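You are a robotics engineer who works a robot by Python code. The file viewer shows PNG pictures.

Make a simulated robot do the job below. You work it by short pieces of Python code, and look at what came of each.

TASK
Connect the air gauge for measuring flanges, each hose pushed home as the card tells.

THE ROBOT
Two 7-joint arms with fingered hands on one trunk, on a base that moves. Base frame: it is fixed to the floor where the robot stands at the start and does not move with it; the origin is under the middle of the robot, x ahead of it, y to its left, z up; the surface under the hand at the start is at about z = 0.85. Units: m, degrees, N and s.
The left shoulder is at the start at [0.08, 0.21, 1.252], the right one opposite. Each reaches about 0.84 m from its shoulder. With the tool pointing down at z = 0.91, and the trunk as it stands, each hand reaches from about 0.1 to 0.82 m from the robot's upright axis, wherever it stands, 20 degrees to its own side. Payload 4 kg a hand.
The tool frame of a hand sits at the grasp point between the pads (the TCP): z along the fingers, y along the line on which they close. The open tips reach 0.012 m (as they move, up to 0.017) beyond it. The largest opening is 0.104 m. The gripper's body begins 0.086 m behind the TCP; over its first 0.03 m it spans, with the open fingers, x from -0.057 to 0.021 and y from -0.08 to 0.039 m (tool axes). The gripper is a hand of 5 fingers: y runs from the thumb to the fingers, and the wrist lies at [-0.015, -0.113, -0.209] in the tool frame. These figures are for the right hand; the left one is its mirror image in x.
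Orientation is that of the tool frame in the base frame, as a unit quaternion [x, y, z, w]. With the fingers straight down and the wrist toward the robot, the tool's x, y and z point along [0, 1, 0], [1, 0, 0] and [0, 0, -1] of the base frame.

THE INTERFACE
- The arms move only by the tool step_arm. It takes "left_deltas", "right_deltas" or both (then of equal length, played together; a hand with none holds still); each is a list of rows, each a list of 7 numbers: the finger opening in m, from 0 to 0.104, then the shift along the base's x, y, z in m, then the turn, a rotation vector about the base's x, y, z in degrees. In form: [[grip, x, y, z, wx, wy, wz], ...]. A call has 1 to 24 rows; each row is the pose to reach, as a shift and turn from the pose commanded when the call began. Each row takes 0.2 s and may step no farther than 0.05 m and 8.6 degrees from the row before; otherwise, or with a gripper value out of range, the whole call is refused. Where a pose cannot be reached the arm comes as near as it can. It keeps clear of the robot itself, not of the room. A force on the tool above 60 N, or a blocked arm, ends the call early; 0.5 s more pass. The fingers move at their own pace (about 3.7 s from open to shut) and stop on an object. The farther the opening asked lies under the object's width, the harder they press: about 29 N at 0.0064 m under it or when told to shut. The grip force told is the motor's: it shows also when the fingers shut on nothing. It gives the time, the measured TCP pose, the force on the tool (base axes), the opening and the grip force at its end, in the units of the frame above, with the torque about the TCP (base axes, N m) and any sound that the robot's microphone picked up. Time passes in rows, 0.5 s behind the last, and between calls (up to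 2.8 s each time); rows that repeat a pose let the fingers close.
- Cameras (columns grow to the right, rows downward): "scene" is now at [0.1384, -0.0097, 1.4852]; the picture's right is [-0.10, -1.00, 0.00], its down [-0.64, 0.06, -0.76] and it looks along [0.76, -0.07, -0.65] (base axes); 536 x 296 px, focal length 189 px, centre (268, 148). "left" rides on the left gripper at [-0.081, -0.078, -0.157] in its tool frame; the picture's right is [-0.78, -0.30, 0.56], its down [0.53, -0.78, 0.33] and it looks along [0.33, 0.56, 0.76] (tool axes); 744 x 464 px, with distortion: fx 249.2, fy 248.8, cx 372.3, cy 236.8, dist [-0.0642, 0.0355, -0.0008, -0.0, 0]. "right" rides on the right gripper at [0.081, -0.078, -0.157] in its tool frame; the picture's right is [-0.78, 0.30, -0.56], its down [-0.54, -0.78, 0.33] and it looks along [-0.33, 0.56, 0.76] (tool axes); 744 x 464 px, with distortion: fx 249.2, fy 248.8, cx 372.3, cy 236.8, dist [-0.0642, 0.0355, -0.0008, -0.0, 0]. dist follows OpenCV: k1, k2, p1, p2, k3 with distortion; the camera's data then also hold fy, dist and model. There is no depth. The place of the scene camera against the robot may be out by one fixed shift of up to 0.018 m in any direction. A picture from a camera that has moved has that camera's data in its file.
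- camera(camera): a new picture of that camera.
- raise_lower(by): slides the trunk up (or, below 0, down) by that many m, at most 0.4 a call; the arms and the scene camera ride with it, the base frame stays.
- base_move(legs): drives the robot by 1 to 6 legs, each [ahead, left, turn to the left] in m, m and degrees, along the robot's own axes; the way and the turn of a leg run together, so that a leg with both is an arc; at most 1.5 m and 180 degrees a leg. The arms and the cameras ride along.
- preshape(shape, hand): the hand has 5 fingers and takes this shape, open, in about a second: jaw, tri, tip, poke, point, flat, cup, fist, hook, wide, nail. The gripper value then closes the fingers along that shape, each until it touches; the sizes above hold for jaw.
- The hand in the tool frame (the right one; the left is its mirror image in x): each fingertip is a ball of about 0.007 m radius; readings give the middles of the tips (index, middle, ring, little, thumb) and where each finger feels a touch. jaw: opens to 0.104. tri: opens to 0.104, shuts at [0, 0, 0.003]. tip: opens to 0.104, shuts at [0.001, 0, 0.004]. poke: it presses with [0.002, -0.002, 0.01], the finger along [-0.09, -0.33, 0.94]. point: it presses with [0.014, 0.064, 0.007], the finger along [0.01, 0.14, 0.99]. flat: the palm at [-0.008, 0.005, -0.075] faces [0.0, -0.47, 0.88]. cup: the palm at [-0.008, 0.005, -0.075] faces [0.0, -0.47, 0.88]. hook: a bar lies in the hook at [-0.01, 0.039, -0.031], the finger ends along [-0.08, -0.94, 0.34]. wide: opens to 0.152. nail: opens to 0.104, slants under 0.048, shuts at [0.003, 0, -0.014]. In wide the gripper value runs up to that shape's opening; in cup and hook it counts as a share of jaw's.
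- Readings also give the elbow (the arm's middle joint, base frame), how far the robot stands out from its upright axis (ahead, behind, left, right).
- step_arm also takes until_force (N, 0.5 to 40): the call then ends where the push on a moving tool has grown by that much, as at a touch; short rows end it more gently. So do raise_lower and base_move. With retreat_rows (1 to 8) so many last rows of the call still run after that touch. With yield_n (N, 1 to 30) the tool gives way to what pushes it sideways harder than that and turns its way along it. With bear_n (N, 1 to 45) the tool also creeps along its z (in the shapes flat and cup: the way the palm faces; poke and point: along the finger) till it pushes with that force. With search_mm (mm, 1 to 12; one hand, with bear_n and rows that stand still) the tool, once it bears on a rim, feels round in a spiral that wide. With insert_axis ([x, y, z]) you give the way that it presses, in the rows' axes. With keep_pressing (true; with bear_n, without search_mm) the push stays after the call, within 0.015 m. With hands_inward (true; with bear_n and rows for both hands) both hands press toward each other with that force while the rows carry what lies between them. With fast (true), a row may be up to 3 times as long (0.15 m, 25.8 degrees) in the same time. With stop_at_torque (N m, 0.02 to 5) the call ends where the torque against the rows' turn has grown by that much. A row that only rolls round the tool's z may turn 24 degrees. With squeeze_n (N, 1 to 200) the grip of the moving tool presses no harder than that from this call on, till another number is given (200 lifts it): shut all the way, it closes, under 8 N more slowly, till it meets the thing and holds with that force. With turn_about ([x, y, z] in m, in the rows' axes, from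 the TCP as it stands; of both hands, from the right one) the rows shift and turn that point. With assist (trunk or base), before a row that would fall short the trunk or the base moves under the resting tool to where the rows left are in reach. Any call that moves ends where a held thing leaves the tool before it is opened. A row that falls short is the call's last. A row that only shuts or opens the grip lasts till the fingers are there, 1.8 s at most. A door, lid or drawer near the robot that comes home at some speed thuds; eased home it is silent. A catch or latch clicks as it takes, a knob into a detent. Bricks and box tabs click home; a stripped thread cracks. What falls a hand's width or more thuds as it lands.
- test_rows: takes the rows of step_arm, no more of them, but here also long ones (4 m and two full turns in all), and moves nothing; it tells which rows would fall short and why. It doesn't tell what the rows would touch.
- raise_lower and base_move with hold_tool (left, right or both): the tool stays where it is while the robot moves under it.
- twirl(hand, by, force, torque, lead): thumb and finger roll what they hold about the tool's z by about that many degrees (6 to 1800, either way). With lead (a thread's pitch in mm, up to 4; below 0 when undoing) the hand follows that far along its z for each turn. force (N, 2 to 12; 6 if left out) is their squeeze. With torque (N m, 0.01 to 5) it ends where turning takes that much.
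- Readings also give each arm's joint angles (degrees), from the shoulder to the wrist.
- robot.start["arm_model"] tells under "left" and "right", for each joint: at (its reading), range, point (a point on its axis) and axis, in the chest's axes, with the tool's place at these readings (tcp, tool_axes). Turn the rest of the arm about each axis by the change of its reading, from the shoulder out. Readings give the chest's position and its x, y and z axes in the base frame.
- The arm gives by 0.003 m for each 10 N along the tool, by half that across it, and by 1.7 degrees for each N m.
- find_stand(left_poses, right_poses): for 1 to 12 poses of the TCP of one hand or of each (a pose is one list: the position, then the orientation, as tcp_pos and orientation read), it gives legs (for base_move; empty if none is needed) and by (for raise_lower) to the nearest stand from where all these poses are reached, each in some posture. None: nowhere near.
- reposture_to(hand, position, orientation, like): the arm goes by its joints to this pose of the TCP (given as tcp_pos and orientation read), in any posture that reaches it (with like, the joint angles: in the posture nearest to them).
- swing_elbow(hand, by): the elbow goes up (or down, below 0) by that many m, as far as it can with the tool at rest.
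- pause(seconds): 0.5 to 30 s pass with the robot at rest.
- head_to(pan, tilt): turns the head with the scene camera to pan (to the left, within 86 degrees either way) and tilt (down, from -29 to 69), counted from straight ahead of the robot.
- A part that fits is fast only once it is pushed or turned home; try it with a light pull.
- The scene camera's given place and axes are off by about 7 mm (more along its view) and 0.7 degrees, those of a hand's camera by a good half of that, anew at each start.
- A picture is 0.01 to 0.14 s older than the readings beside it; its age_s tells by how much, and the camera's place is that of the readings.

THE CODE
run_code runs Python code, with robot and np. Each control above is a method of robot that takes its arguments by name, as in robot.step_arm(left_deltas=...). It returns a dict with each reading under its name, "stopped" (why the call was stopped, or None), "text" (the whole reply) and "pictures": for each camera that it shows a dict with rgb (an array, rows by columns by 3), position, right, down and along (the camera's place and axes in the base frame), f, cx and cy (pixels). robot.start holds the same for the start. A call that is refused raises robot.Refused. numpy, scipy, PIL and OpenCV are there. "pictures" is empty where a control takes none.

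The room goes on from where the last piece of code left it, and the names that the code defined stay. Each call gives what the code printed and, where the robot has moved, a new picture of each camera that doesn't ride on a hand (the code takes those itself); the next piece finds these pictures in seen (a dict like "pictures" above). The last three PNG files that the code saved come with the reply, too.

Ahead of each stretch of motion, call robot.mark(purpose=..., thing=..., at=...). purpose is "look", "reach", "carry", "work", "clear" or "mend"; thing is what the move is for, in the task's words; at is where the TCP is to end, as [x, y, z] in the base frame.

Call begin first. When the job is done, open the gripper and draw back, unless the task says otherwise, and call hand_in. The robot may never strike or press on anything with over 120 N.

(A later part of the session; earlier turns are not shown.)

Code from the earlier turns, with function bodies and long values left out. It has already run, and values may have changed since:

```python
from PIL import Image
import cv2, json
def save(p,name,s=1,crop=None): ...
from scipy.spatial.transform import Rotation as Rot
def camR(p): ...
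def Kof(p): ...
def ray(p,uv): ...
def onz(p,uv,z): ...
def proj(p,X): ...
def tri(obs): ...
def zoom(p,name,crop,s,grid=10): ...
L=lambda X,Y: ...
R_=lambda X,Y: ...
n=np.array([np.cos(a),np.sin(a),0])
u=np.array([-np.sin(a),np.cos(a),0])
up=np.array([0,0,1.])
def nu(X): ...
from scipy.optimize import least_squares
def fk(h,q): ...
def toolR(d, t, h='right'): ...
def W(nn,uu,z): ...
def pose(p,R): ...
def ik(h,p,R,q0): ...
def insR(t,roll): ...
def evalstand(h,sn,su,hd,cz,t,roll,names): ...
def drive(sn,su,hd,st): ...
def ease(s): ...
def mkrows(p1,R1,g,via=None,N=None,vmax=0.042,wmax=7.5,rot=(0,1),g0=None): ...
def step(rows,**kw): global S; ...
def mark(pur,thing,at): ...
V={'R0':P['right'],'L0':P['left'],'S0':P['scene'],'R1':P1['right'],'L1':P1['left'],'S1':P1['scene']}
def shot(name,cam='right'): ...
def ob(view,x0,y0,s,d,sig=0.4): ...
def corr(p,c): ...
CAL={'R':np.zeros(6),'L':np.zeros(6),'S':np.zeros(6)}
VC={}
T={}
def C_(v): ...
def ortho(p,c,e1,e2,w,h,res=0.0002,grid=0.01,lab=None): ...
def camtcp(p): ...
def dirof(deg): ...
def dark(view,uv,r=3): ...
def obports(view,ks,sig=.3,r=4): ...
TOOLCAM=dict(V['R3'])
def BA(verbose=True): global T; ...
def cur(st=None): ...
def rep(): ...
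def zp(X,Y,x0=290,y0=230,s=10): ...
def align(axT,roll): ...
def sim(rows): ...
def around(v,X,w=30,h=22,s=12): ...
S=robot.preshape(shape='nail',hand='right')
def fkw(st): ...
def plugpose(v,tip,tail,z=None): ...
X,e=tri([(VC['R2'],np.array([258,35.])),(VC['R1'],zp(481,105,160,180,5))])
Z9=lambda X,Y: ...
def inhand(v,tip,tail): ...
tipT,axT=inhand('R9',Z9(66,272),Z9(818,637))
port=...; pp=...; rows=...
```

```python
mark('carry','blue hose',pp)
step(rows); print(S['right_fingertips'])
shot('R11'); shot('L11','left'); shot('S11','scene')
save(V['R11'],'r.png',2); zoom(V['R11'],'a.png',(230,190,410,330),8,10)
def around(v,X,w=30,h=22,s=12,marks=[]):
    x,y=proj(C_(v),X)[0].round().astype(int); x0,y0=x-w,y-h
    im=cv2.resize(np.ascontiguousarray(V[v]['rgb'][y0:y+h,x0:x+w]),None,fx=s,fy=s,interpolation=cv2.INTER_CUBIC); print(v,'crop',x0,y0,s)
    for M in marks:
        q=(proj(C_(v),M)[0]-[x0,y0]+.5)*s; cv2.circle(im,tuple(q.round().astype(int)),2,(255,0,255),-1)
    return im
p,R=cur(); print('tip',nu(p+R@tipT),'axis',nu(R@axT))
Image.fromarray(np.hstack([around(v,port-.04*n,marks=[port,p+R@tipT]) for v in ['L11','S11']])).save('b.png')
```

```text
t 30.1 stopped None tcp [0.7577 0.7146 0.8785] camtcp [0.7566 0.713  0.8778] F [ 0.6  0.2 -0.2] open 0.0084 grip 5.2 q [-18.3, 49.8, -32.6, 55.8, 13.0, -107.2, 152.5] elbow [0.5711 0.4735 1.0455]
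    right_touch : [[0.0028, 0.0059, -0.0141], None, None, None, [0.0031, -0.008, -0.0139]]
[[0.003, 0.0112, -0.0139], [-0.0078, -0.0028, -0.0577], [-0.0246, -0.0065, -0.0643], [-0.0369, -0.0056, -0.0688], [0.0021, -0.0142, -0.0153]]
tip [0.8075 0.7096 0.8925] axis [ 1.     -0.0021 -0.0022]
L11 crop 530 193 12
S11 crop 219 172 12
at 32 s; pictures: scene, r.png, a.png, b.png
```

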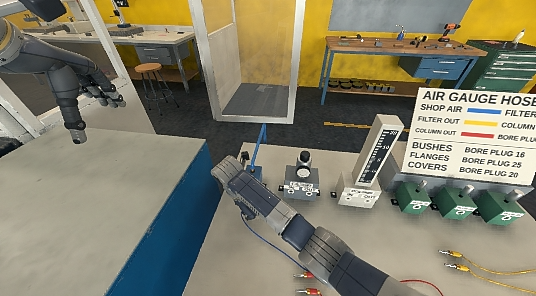

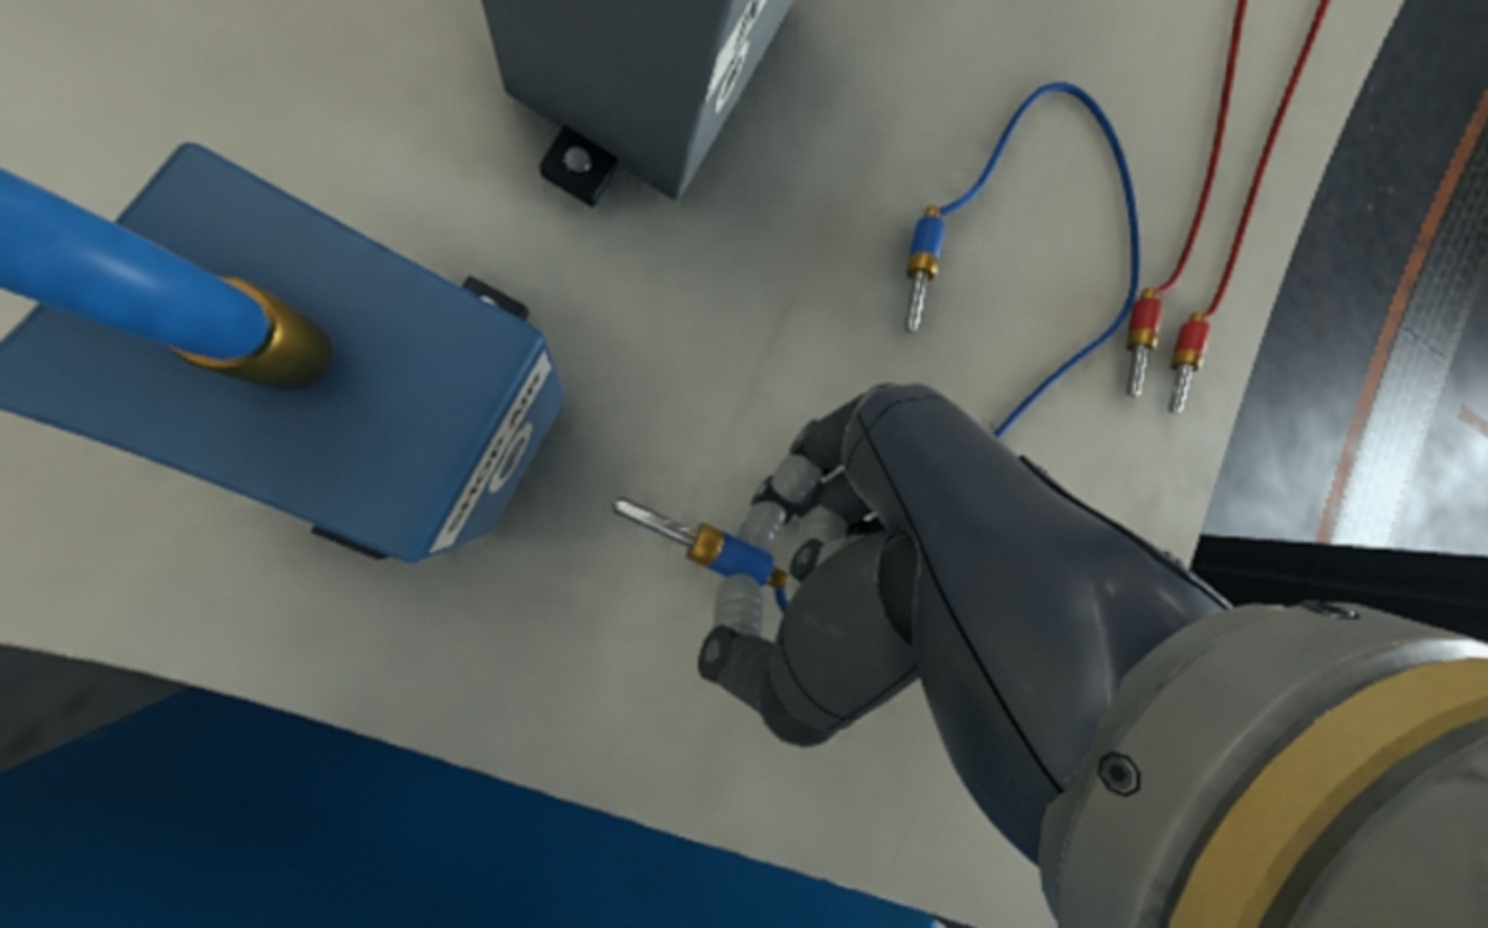

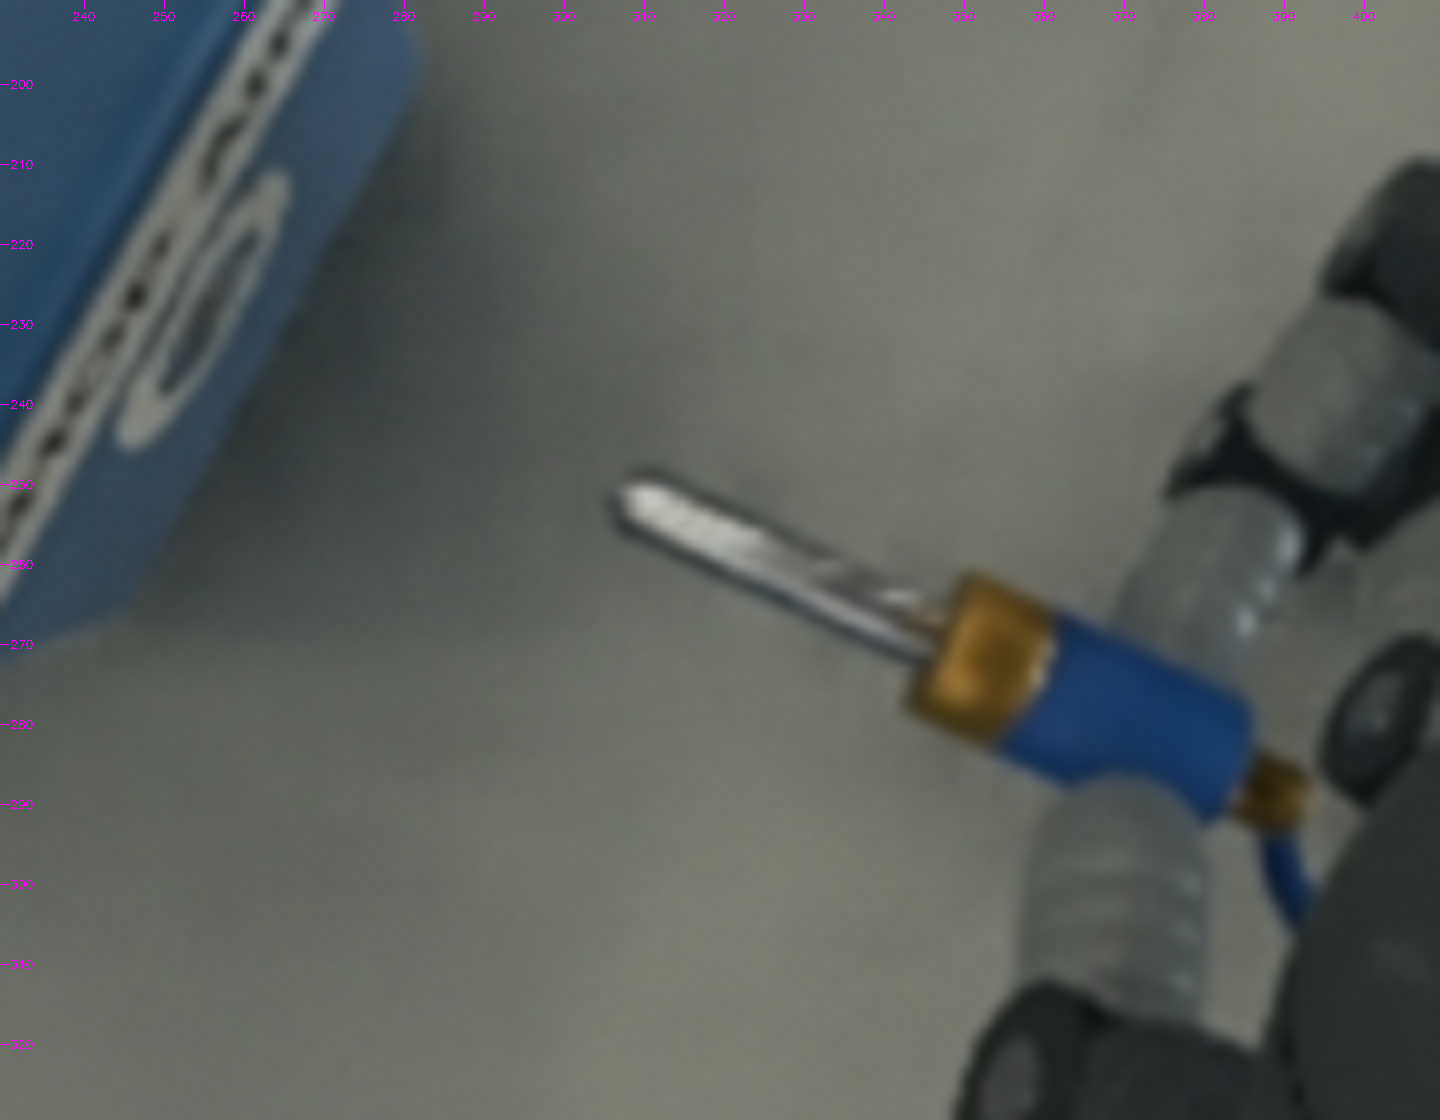

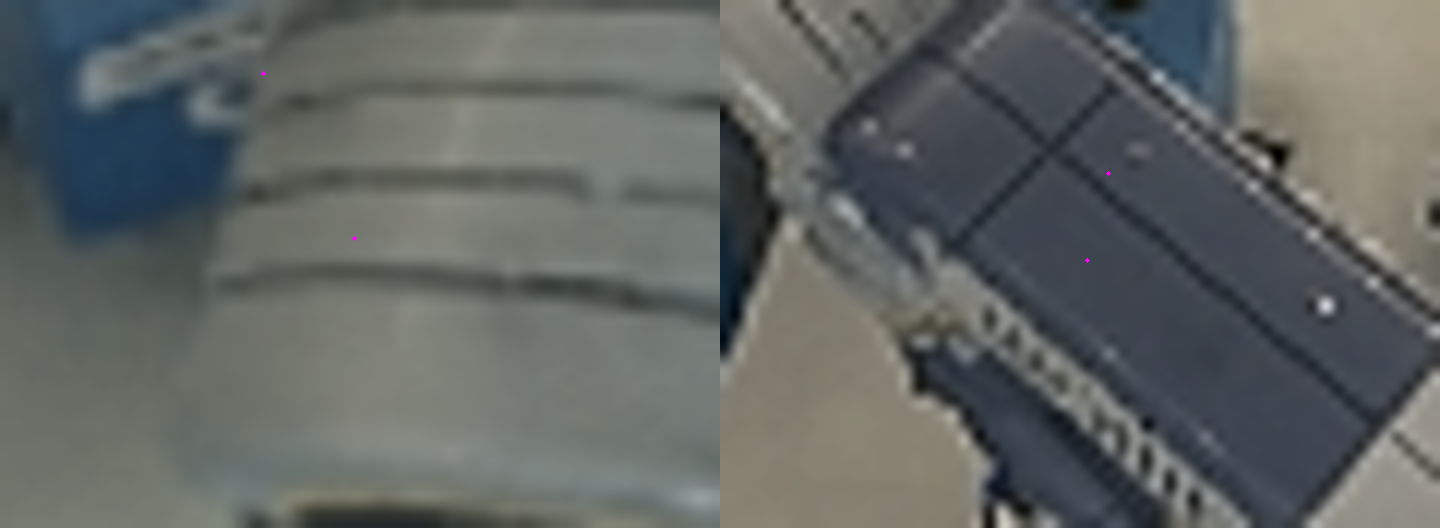

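```python
Z8=lambda X,Y: zp(X,Y,230,190,8)
def aim(v,portuv,tipuv,tailuv,k):
    p,R=camtcp(V[v]); zt=(p+R@tipT)[2]
    Pn=onz(C_(v),portuv,.893); A=onz(C_(v),tipuv,zt); B=onz(C_(v),tailuv,zt)
    print('port',nu(Pn),'map',nu(T[k]),'tip',nu(A),'model',nu(p+R@tipT),'len',np.linalg.norm(A-B).round(4),'yaw',np.degrees(np.arctan2((A-B)@u,(A-B)@n)).round(1))
    return Pn,A,B
Pn,A,B=aim('R11',Z8(203,310),Z8(612,495),Z8(1290,800),'shop')
print(nu(onz(C_('R11'),Z8(422,70),.85)),nu(onz(C_('R11'),Z8(128,618),.85)),nu(onz(C_('R11'),(677/2-.5,198/2-.5),.85)))
```

```text
port [0.8417 0.7116 0.893 ] map [0.8418 0.7104 0.8924] tip [0.8076 0.7106 0.8925] model [0.8076 0.7094 0.8925] len 0.0644 yaw 1.5
[0.8425 0.6815 0.85  ] [0.8418 0.7419 0.85  ] [0.8435 0.5814 0.85  ]
at 32 s; pictures: none, as the robot has not moved
```

```python
def feed(Pn,A,B,depth=0.030,F=3,dz=0.0):
    global tipT,axT
    p,R=cur(); tipT=R.T@(A-p); w=(A-B)/np.linalg.norm(A-B); w[2]=(R@axT)[2]; axT=R.T@w/np.linalg.norm(w)
    rv=np.cross(R@axT,n); R1=Rot.from_rotvec(rv).as_matrix()@R
    p1=Pn+dz*up-R1@tipT; D=p1-p; al=D@n; lat=D-al*n
    ss=list(np.linspace(0,al-0.003,7)[1:])+list(al+np.array([0,0.003,0.007,0.012,0.017,0.021,0.024,0.027,0.030])*depth/0.03)
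    rows=[]
    for s in ss:
        f=min(1,s/(0.6*al)); rows.append([0.0,*map(float,s*n+f*lat),*map(float,np.degrees(rv)*f)])
    return rows,p1
def depth(Pn):
    p,R=cur(); e=nu(p+R@tipT-Pn); print('tip rel. port (mm)',(e*1e3).round(1),'tips',S['right_fingertips'][0],S['right_fingertips'][4]); return e[0]
rows,p1=feed(Pn,A,B)
mark('work','blue hose into SHOP AIR',p1+0.028*n)
step(rows,until_force=3); depth(Pn)
shot('R12'); save(V['R12'],'r.png',2); zoom(V['R12'],'a.png',(270,200,430,330),8,10)
```

```text
t 35.5 stopped stopped in row 9 (right hand): the force on the tool changed by as much as was asked; the commanded pose now lies on the row's line, as far along as the tool got tcp [0.7921 0.7169 0.8785] camtcp [0.792  0.7152 0.8783] F [-1.7  0.   0.1] open 0.0085 grip 4.7 q [-18.4, 55.3, -32.9, 45.5, 14.7, -102.5, 150.9] elbow [0.5878 0.4831 1.0701]
    right_touch : [[0.0034, 0.0047, -0.0144], None, None, None, [0.0023, -0.0085, -0.0142]]
    stopped in row 9 (right hand) : the force on the tool changed by as much as was asked; the commanded pose now lies on the row's line, as far along as the tool got
tip rel. port (mm) [ 1.3 -0.1  0.2] tips [0.0031, 0.0107, -0.0138] [0.0021, -0.0142, -0.0153]
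at 36 s; pictures: scene, r.png, a.png
```

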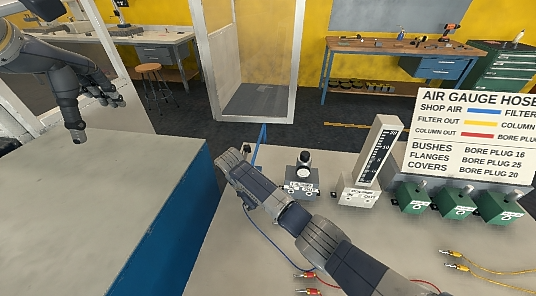

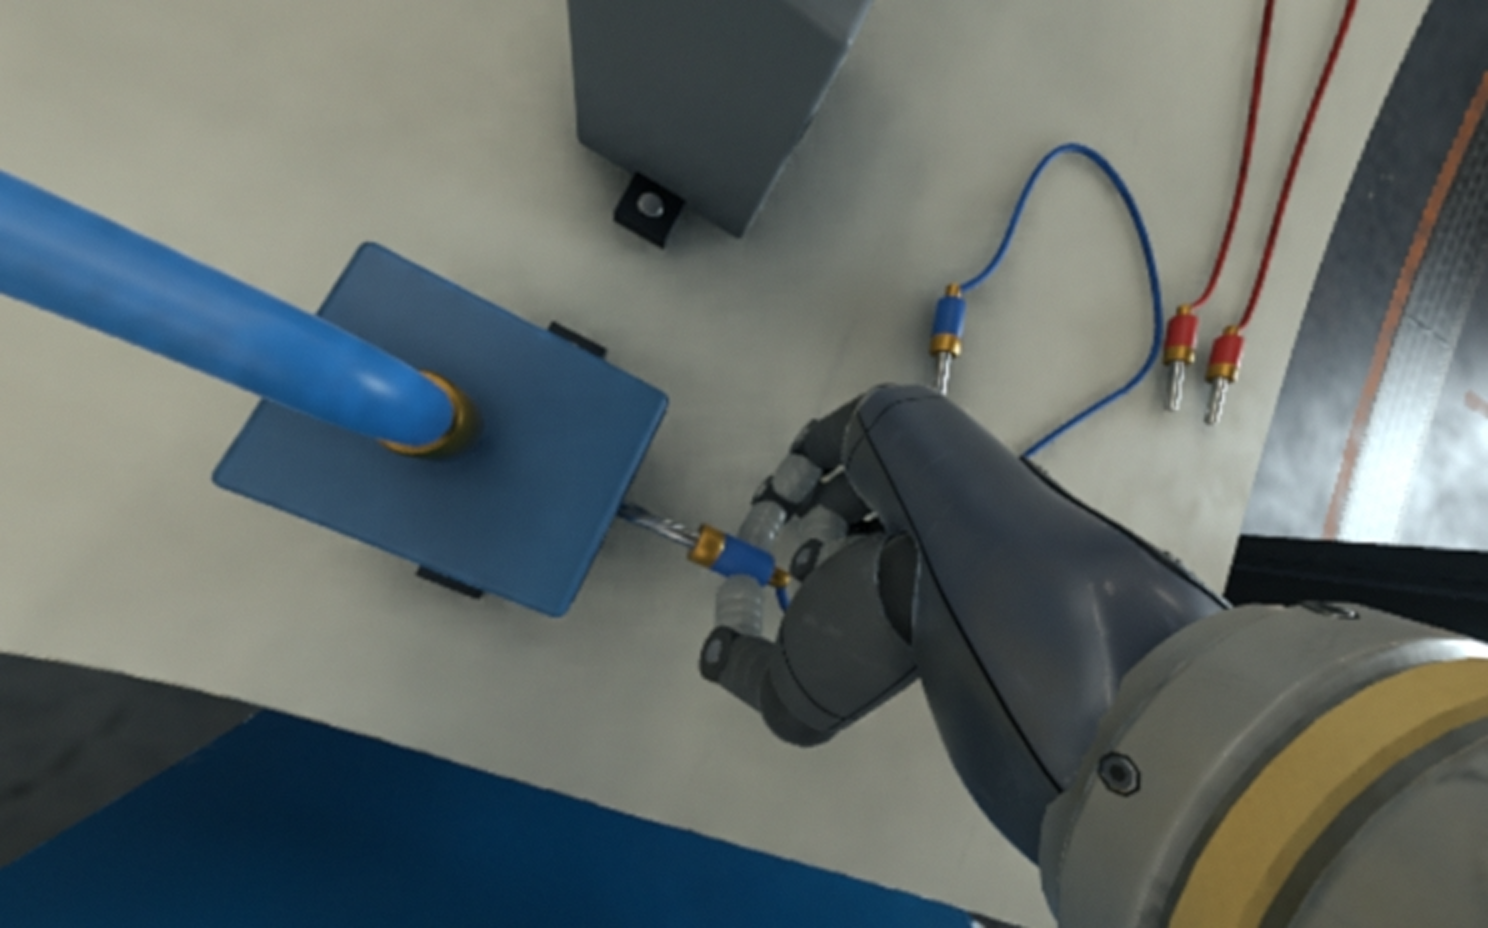

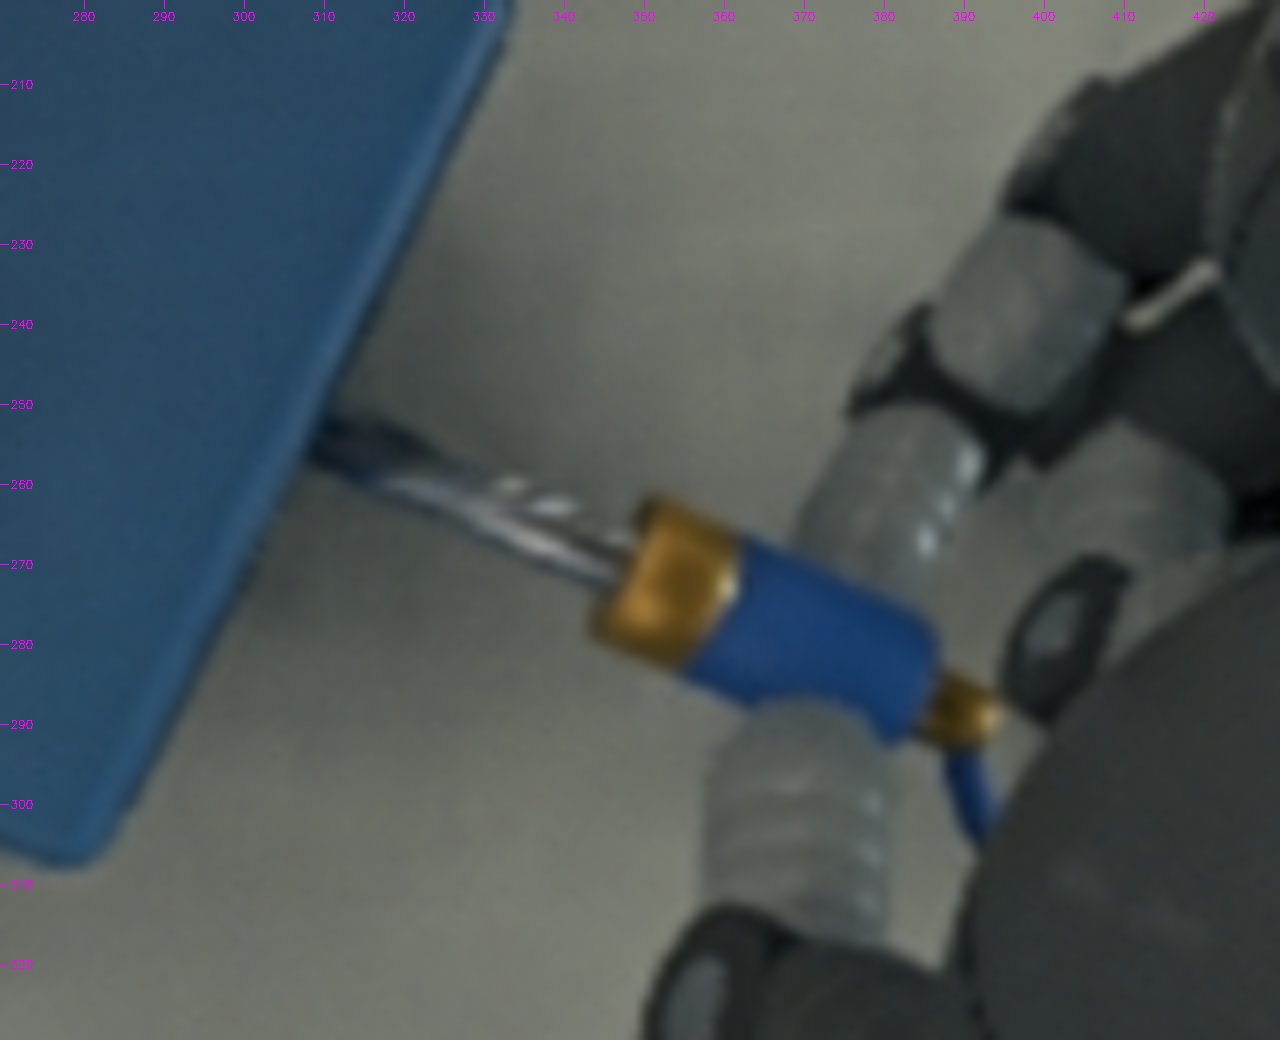

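```python
def toolview(v):
    q=corr(TOOLCAM,CAL['R']); q['rgb']=V[v]['rgb']; return q
t9,a9=inhand('R9',Z9(66,272),Z9(818,637))
def strip(v,t9=t9,a9=a9):
    c=t9-0.032*a9; view=c-toolview(v)['position']; e2=np.cross(view,a9); e2/=np.linalg.norm(e2); e2*=np.sign(e2[1])
    return ortho(toolview(v),c,-a9,e2,.04,.011,res=0.00006,grid=.002,lab=v)
shot('R12b')
Image.fromarray(np.vstack([strip(v) for v in ['R9','R10','R11','R12']])).save('a.png')
print(S['time'])
print(nu(onz(C_('R12'),(668/2-.5,399/2-.5),.929)),nu(onz(C_('R12'),(560/2-.5,616/2-.5),.929)),nu(onz(C_('R12'),zp(312,432,270,200,8),.893)))
```

```text
z 0.857 len 0.0643 tip [ 0.0525 -0.0046 -0.0073] axis [ 0.989 -0.028  0.146] tail [-0.0111 -0.0028 -0.0167]
35.5
[0.8432 0.6806 0.929 ] [0.8435 0.7418 0.929 ] [0.841  0.7123 0.893 ]
at 39 s; pictures: a.png
```

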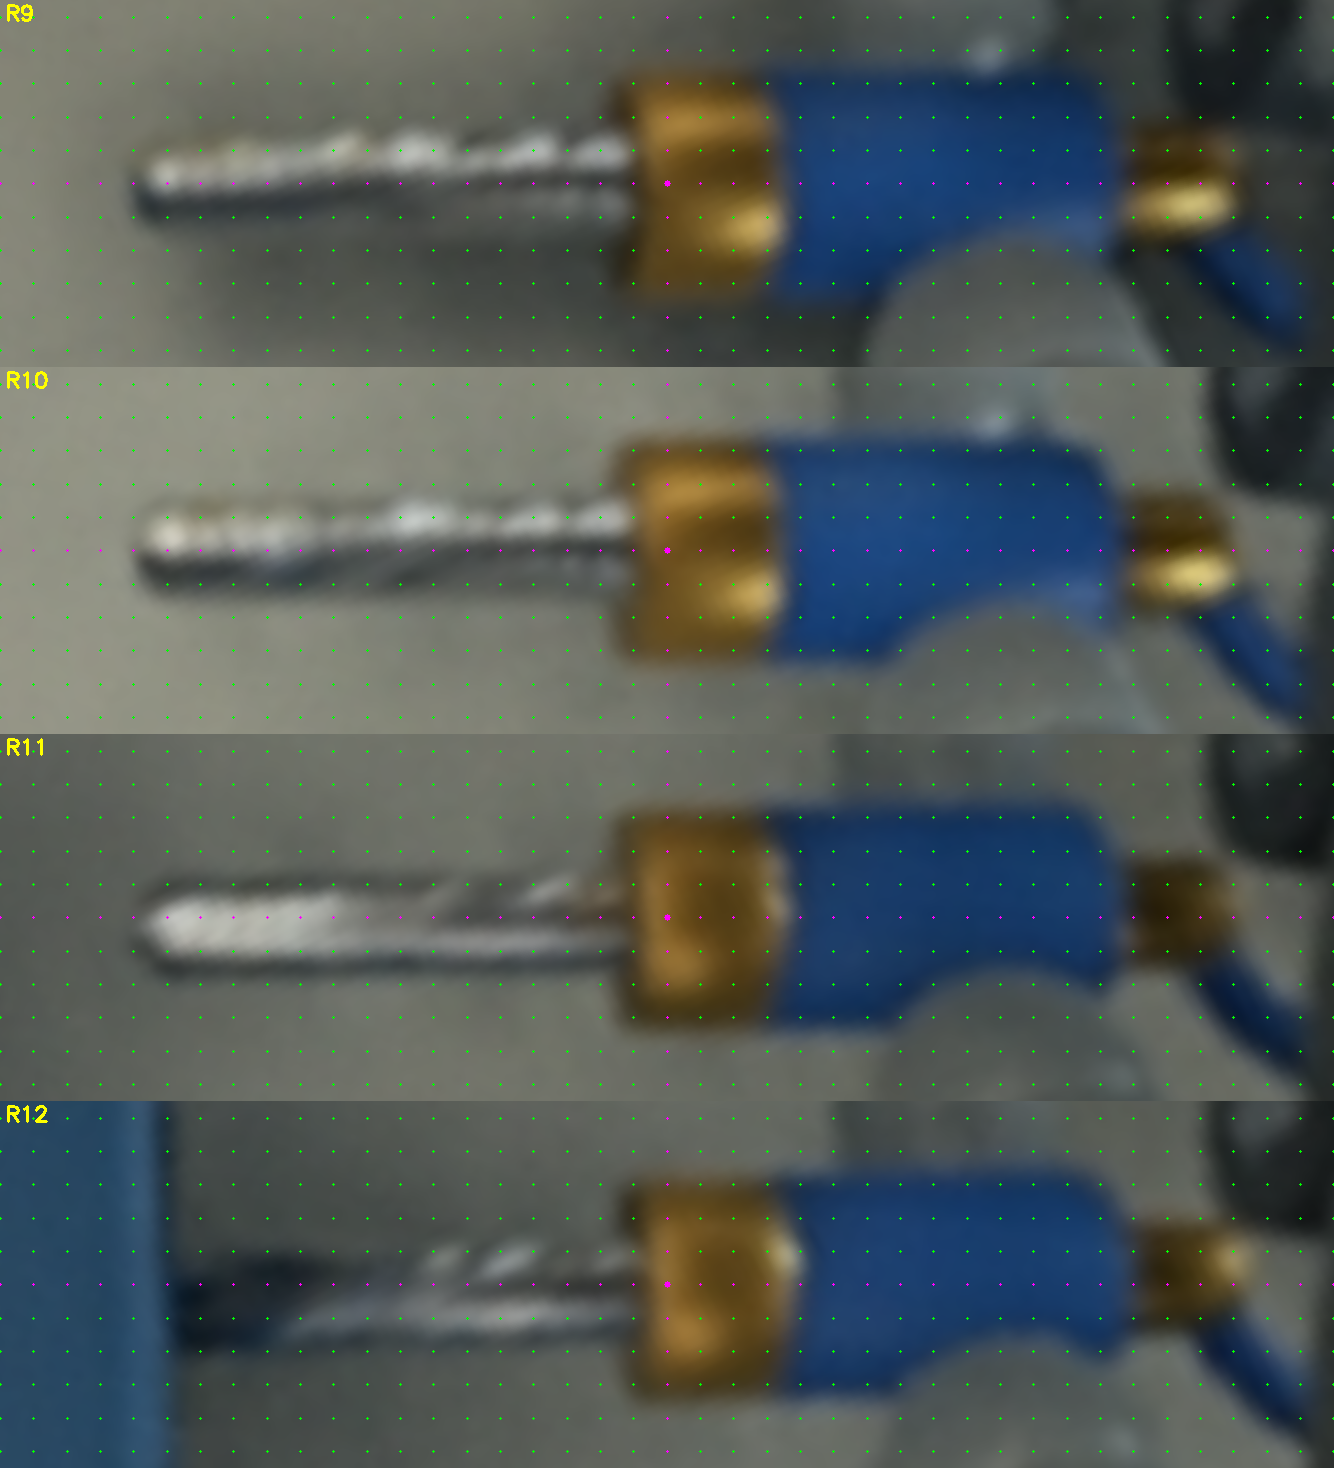

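```python
def pnp(v,obs):
    X=np.array([T[k] for k in obs]); uv=np.array([obs[k] for k in obs])
    f=lambda x: np.r_[((proj(corr(C_(v),x),X)-uv)/.6).ravel(),x/np.r_[[.002]*3,[np.radians(.3)]*3]]
    s=least_squares(f,np.zeros(6),x_scale=1e-3); q=corr(C_(v),s.x); p,R=camtcp(V[v]); tip=p+R@tipT
    tip2=q['position']+camR(q)@camR(C_(v)).T@(tip-C_(v)['position'])
    print('res0',(proj(C_(v),X)-uv).round(1).tolist(),'res',(proj(q,X)-uv).round(1).tolist(),'cam shift',nu(q['position']-C_(v)['position']),'tip shift',nu(tip2-tip)); return q
h2=lambda X,Y: np.array([X/2-.5,Y/2-.5])
q=pnp('R11',{'shop':Z8(203,310),'boltFL':h2(578,159),'fin':h2(731,78),'r1t':h2(1136,395),'r2t':h2(1178,412)})
print(nu(T['boltFL']),nu(T['r1t']),nu(T['r2t']))
X,e=tri([(C_('R10'),Z9(66,274)),(C_('L10'),zp(188,332,580,230,9))]); p,R=camtcp(V['R10']); print('R10 tip',nu(X),e,nu(p+R@t9))
X,e=tri([(C_('R10'),Z9(420,442)),(C_('L10'),zp(400,344,580,230,9))]); print('R10 nut',nu(X),e)
Image.fromarray(np.vstack([strip(v) for v in ['R12','R12b']])).save('a.png')
```

```text
res0 [[1.1, -1.7], [-0.5, 0.2], [-0.6, -0.9], [-1.7, -7.1], [-2.4, -1.1]] res [[-0.5, 0.2], [0.1, 0.7], [0.9, -0.0], [0.1, -3.8], [-0.5, 2.5]] cam shift [-0.0002 -0.0016 -0.0017] tip shift [ 0.     -0.0017 -0.0017]
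[0.883  0.5948 0.8566] [0.5832 0.5234 0.856 ] [0.5444 0.5202 0.8535]
R10 tip [0.6888 0.6883 0.8778] [array([-0.8,  0.1]), array([ 0.3, -0.1])] [0.6894 0.6876 0.877 ]
R10 nut [0.6776 0.6624 0.8828] [array([0.3, 0.1]), array([-0.2, -0. ])]
at 39 s; pictures: a.png
```

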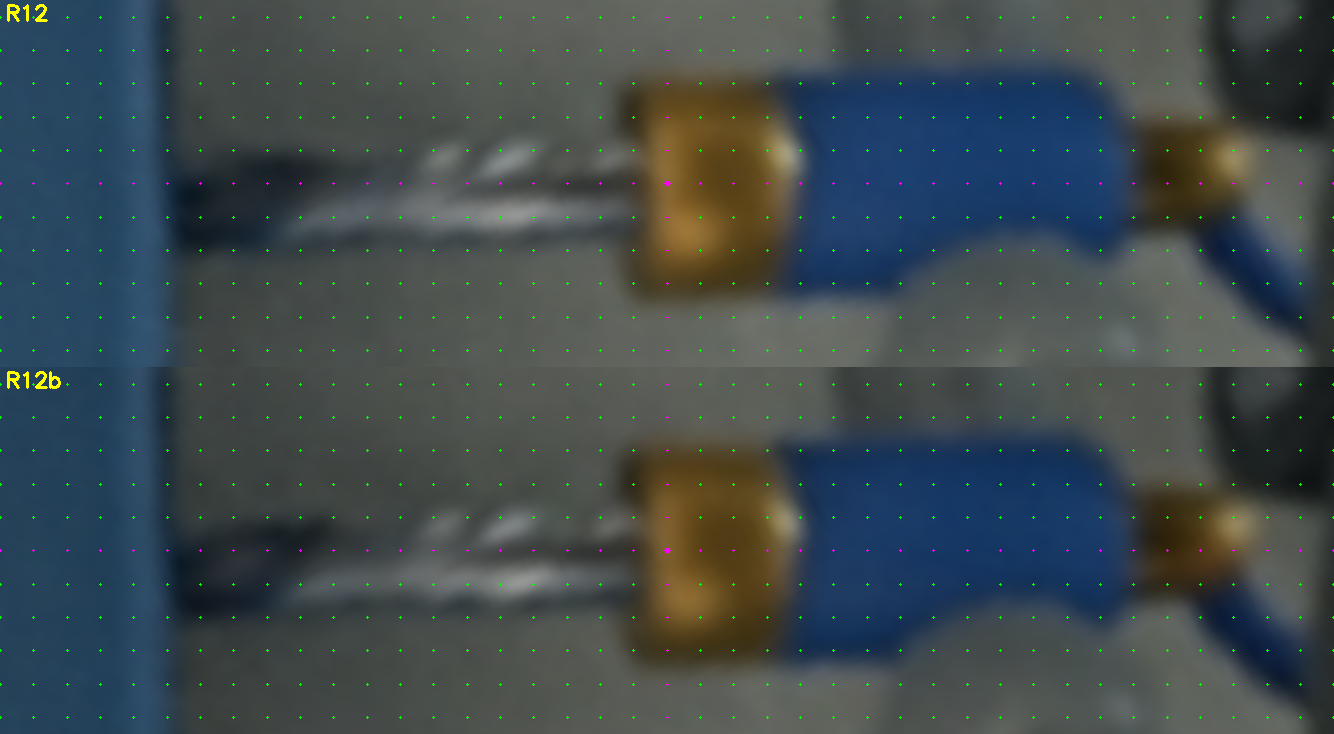

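```python
def retry(du,dz,pitch=0,back=0.0025,F=3,g=0.0):
    rv=-u*pitch
    sh=du*u+dz*up
    rows=[[g,*map(float,-back*n),0,0,0],[g,*map(float,-back*n+sh),*map(float,rv)]]
    for s in [-0.001,0.001,0.004,0.008,0.012,0.016,0.020,0.023,0.026,0.029]: rows.append([g,*map(float,s*n+sh),*map(float,rv)])
    return step(rows,until_force=F)
print(nu(Rot.from_rotvec(-u*2.5,degrees=True).apply(n)))
retry(-0.001,0.0008,2.5); depth(Pn)
shot('R13'); zoom(V['R13'],'a.png',(270,200,430,330),8,10); Image.fromarray(np.vstack([strip(v) for v in ['R12','R13']])).save('b.png')
```

```text
[0.999  0.     0.0436]
t 44.4 stopped stopped in row 9 (right hand): the force on the tool changed by as much as was asked; the commanded pose now lies on the row's line, as far along as the tool got tcp [0.8018 0.7152 0.8793] camtcp [0.8015 0.7157 0.879 ] F [-1.8 -0.4  0.1] open 0.0084 grip 4.6 q [-18.1, 55.1, -33.2, 45.9, 13.1, -101.0, 151.1] elbow [0.5854 0.4808 1.0677]
    right_touch : [[0.0032, 0.0063, -0.0146], None, None, None, [0.0021, -0.0073, -0.0137]]
    stopped in row 9 (right hand) : the force on the tool changed by as much as was asked; the commanded pose now lies on the row's line, as far along as the tool got
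tip rel. port (mm) [10.1  0.3  2.8] tips [0.0031, 0.0107, -0.0138] [0.0021, -0.0142, -0.0153]
at 45 s; pictures: scene, a.png, b.png
```

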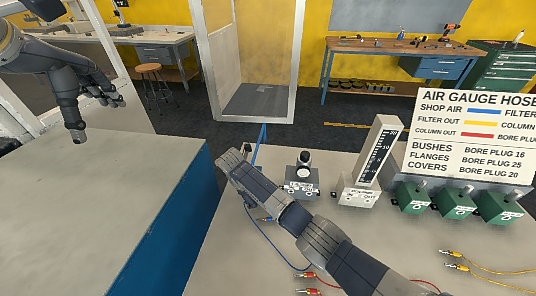

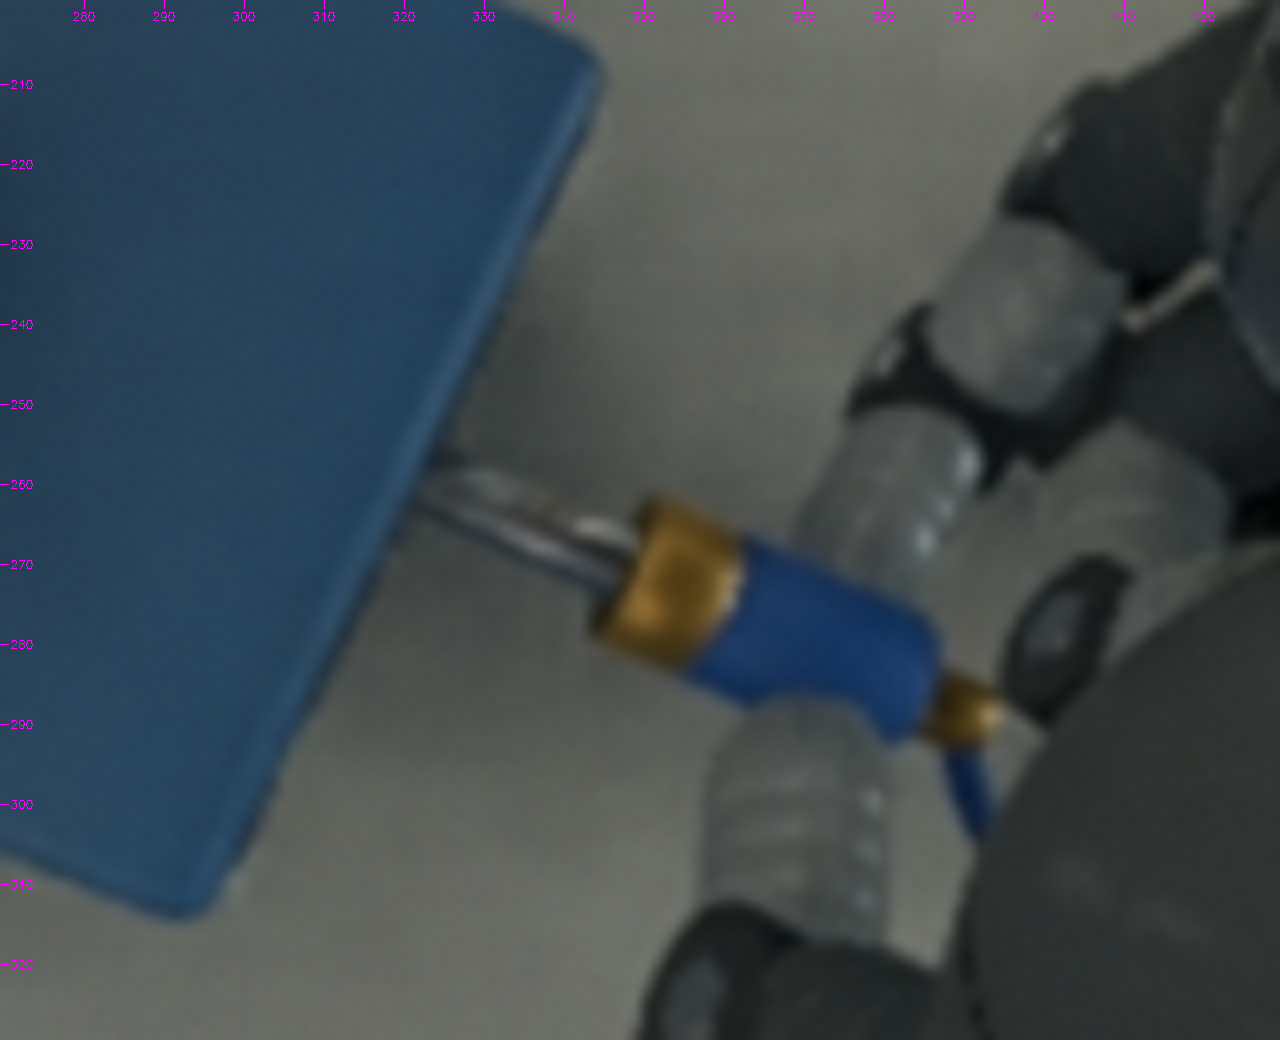

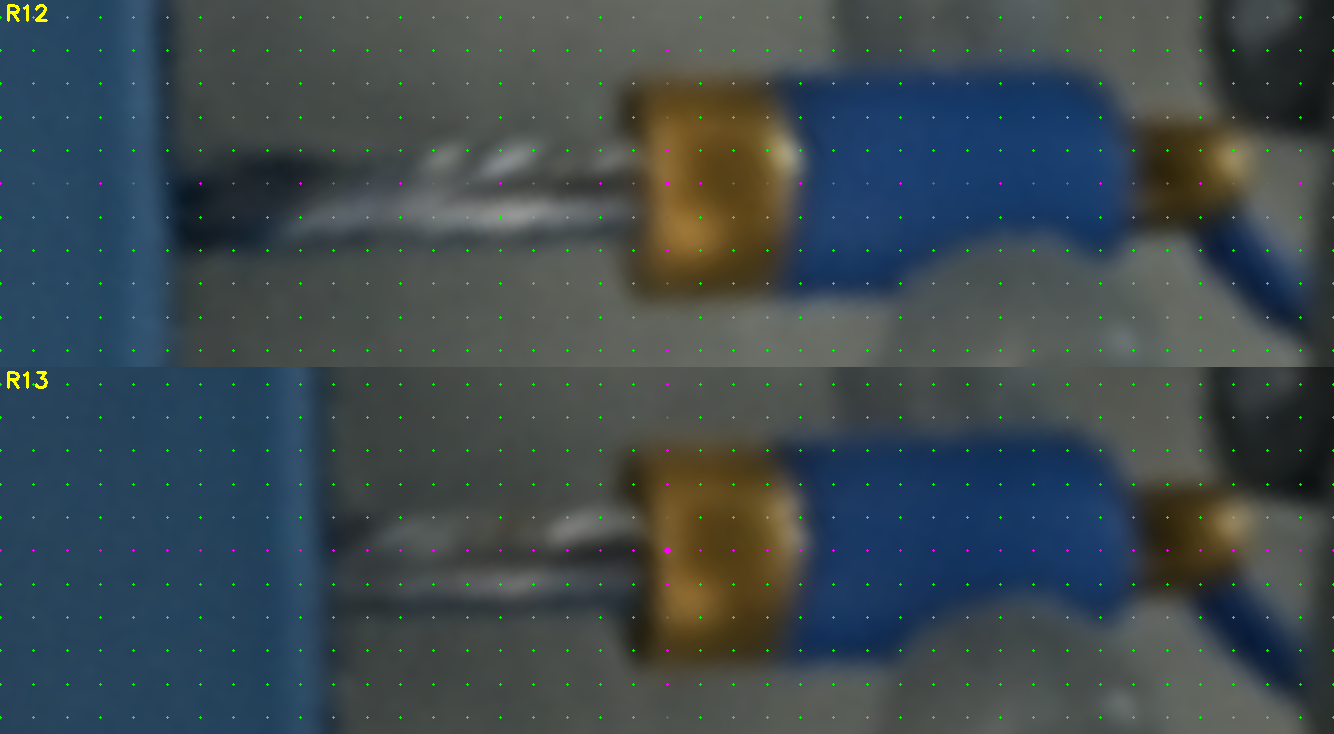

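```python
A2=onz(C_('R13'),zp(428,478,270,200,8),.893);B2=onz(C_('R13'),zp(985,720,270,200,8),.893); print(nu(A2),nu(B2),np.degrees(np.arctan2((A2-B2)@u,(A2-B2)@n)))
du=float((A2-B2)@u)*0.7
rows=[[0.0,0,0,0,0,0,0]]+[[0.0,*map(float,s*n+du*u),0,0,0] for s in np.arange(0.002,0.0221,0.002)]
step(rows,until_force=12,squeeze_n=11); depth(Pn); print(S['right_torque'])
shot('R14'); zoom(V['R14'],'a.png',(270,200,430,330),8,10); Image.fromarray(np.vstack([strip(v) for v in ['R13','R14']])).save('b.png')
```

```text
[0.8396 0.7122 0.893 ] [0.7862 0.7114 0.893 ] 0.872876404255248
t 47.9 stopped stopped in row 10 (right hand): the force on the tool changed by as much as was asked; the commanded pose now lies on the row's line, as far along as the tool got tcp [0.8104 0.7172 0.8791] camtcp [0.8095 0.7154 0.879 ] F [-3.2 -0.3  2.6] open 0.0085 grip 10.7 q [-18.4, 56.4, -32.7, 43.1, 13.1, -99.6, 150.2] elbow [0.5921 0.4832 1.072 ]
    right_touch : [[0.0033, 0.0053, -0.0146], None, None, None, [0.0036, -0.0078, -0.0145]]
    stopped in row 10 (right hand) : the force on the tool changed by as much as was asked; the commanded pose now lies on the row's line, as far along as the tool got
tip rel. port (mm) [18.2 -0.   2.9] tips [0.0048, 0.0098, -0.0137] [0.002, -0.0126, -0.0154]
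[-0.01, 0.0, -0.03]
at 48 s; pictures: scene, a.png, b.png
```

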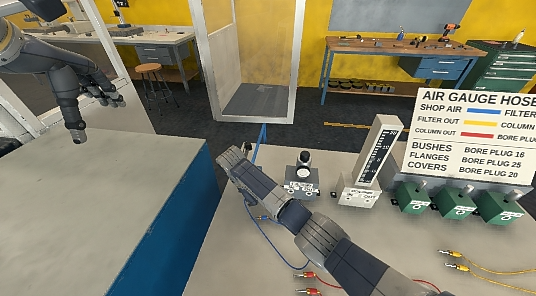

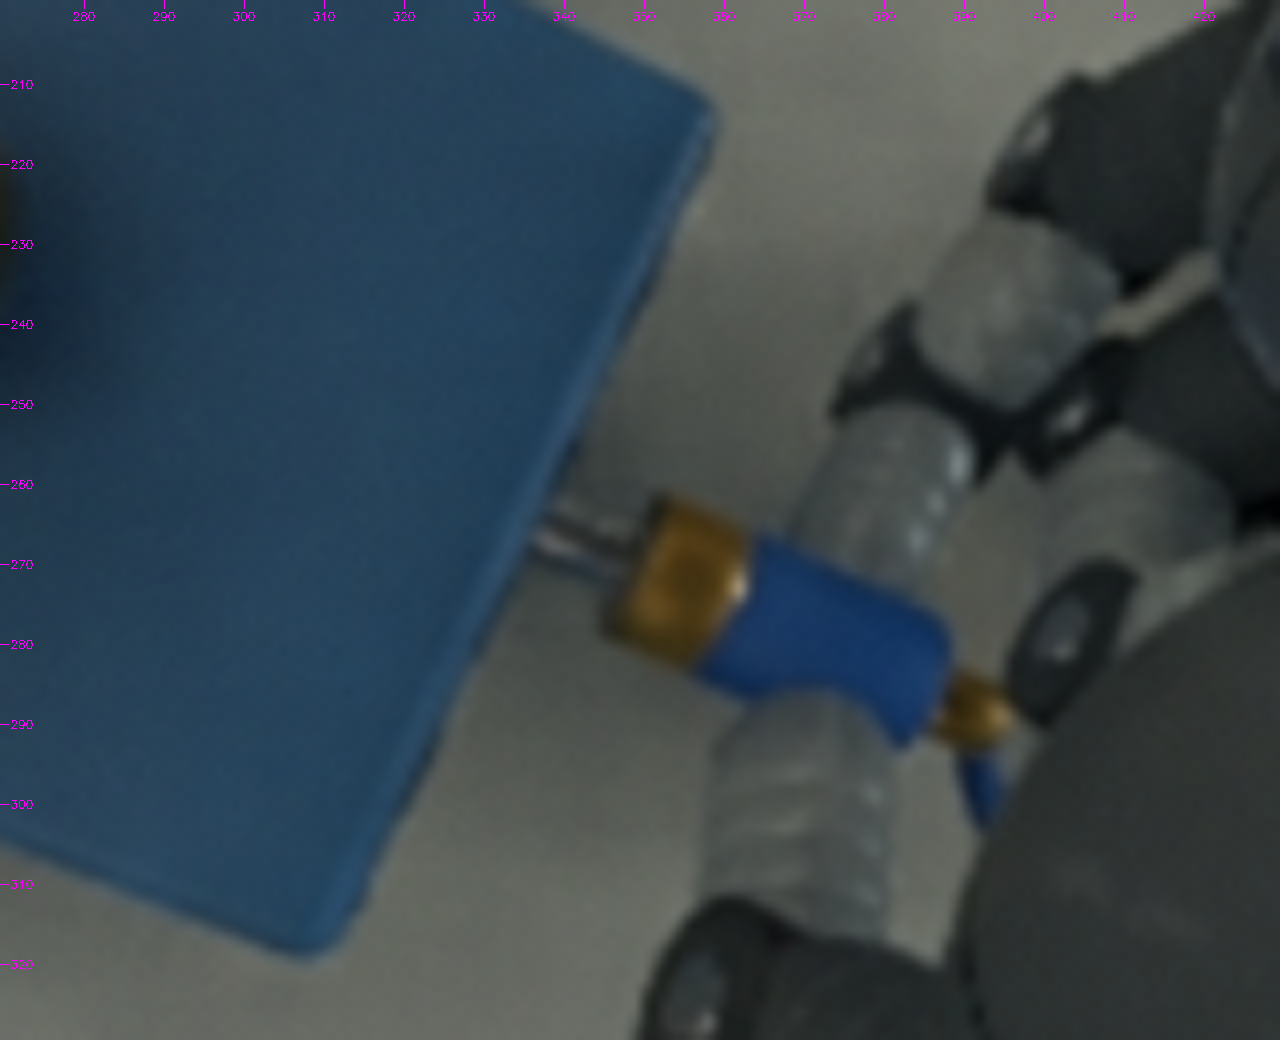

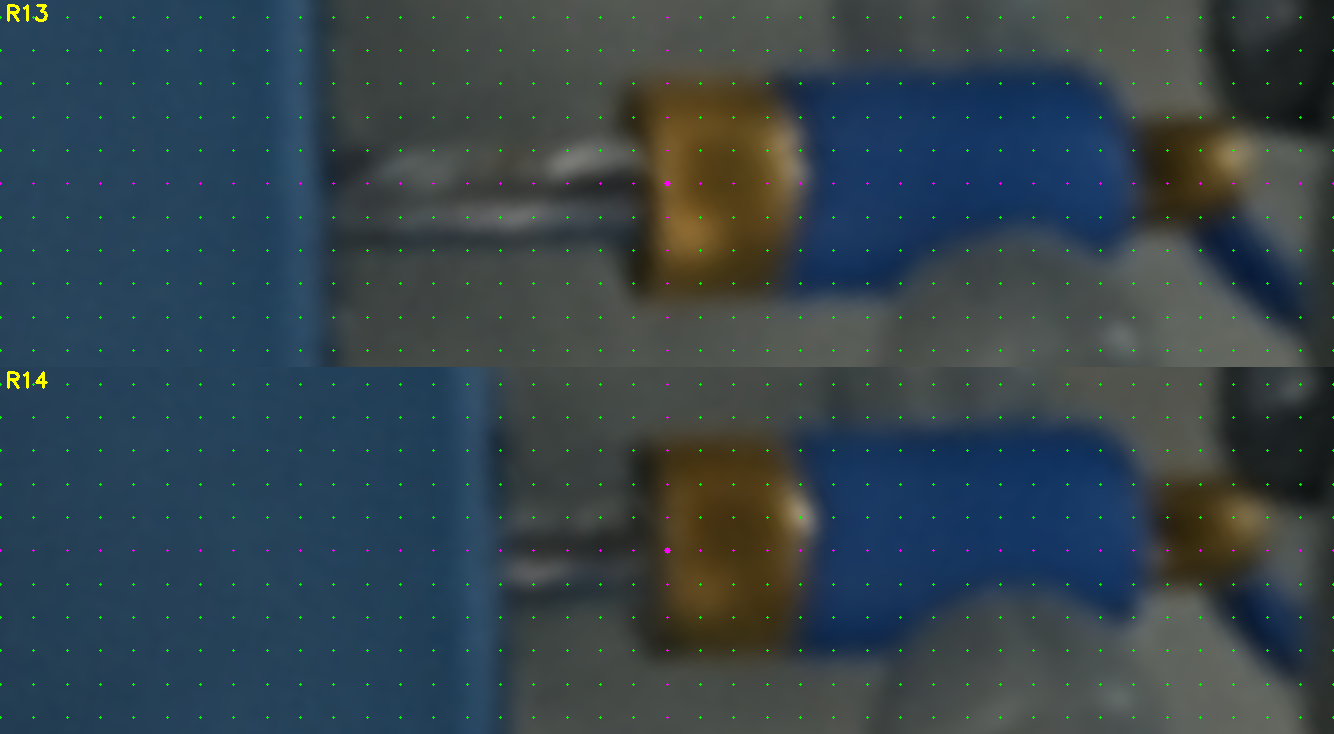

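```python
rows=[[0.0,0,0,0.0005,0,0,0]]+[[0.0,*map(float,s*n+0.0007*up),0,0,0] for s in np.arange(0.002,0.0181,0.002)]
step(rows,until_force=18,squeeze_n=200); depth(Pn); print(S['right_torque'])
shot('R15'); zoom(V['R15'],'a.png',(270,200,430,330),8,10); Image.fromarray(np.vstack([strip(v) for v in ['R14','R15']])).save('b.png')
```

```text
t 50.8 stopped None tcp [0.8246 0.7175 0.8799] camtcp [0.8237 0.7163 0.8796] F [-14.   -2.5   1.1] open 0.0066 grip 29.1 q [-19.0, 59.4, -32.2, 37.1, 13.4, -96.9, 148.5] elbow [0.5976 0.4917 1.0843]
    right_touch : [[0.0036, 0.0061, -0.0146], None, None, None, [0.0009, -0.0083, -0.0152]]
    heard : snap
tip rel. port (mm) [32.3  0.9  3.6] tips [0.0039, 0.0092, -0.0137] [0.0008, -0.013, -0.0159]
[-0.02, -0.19, -0.12]
at 51 s; pictures: scene, a.png, b.png
```

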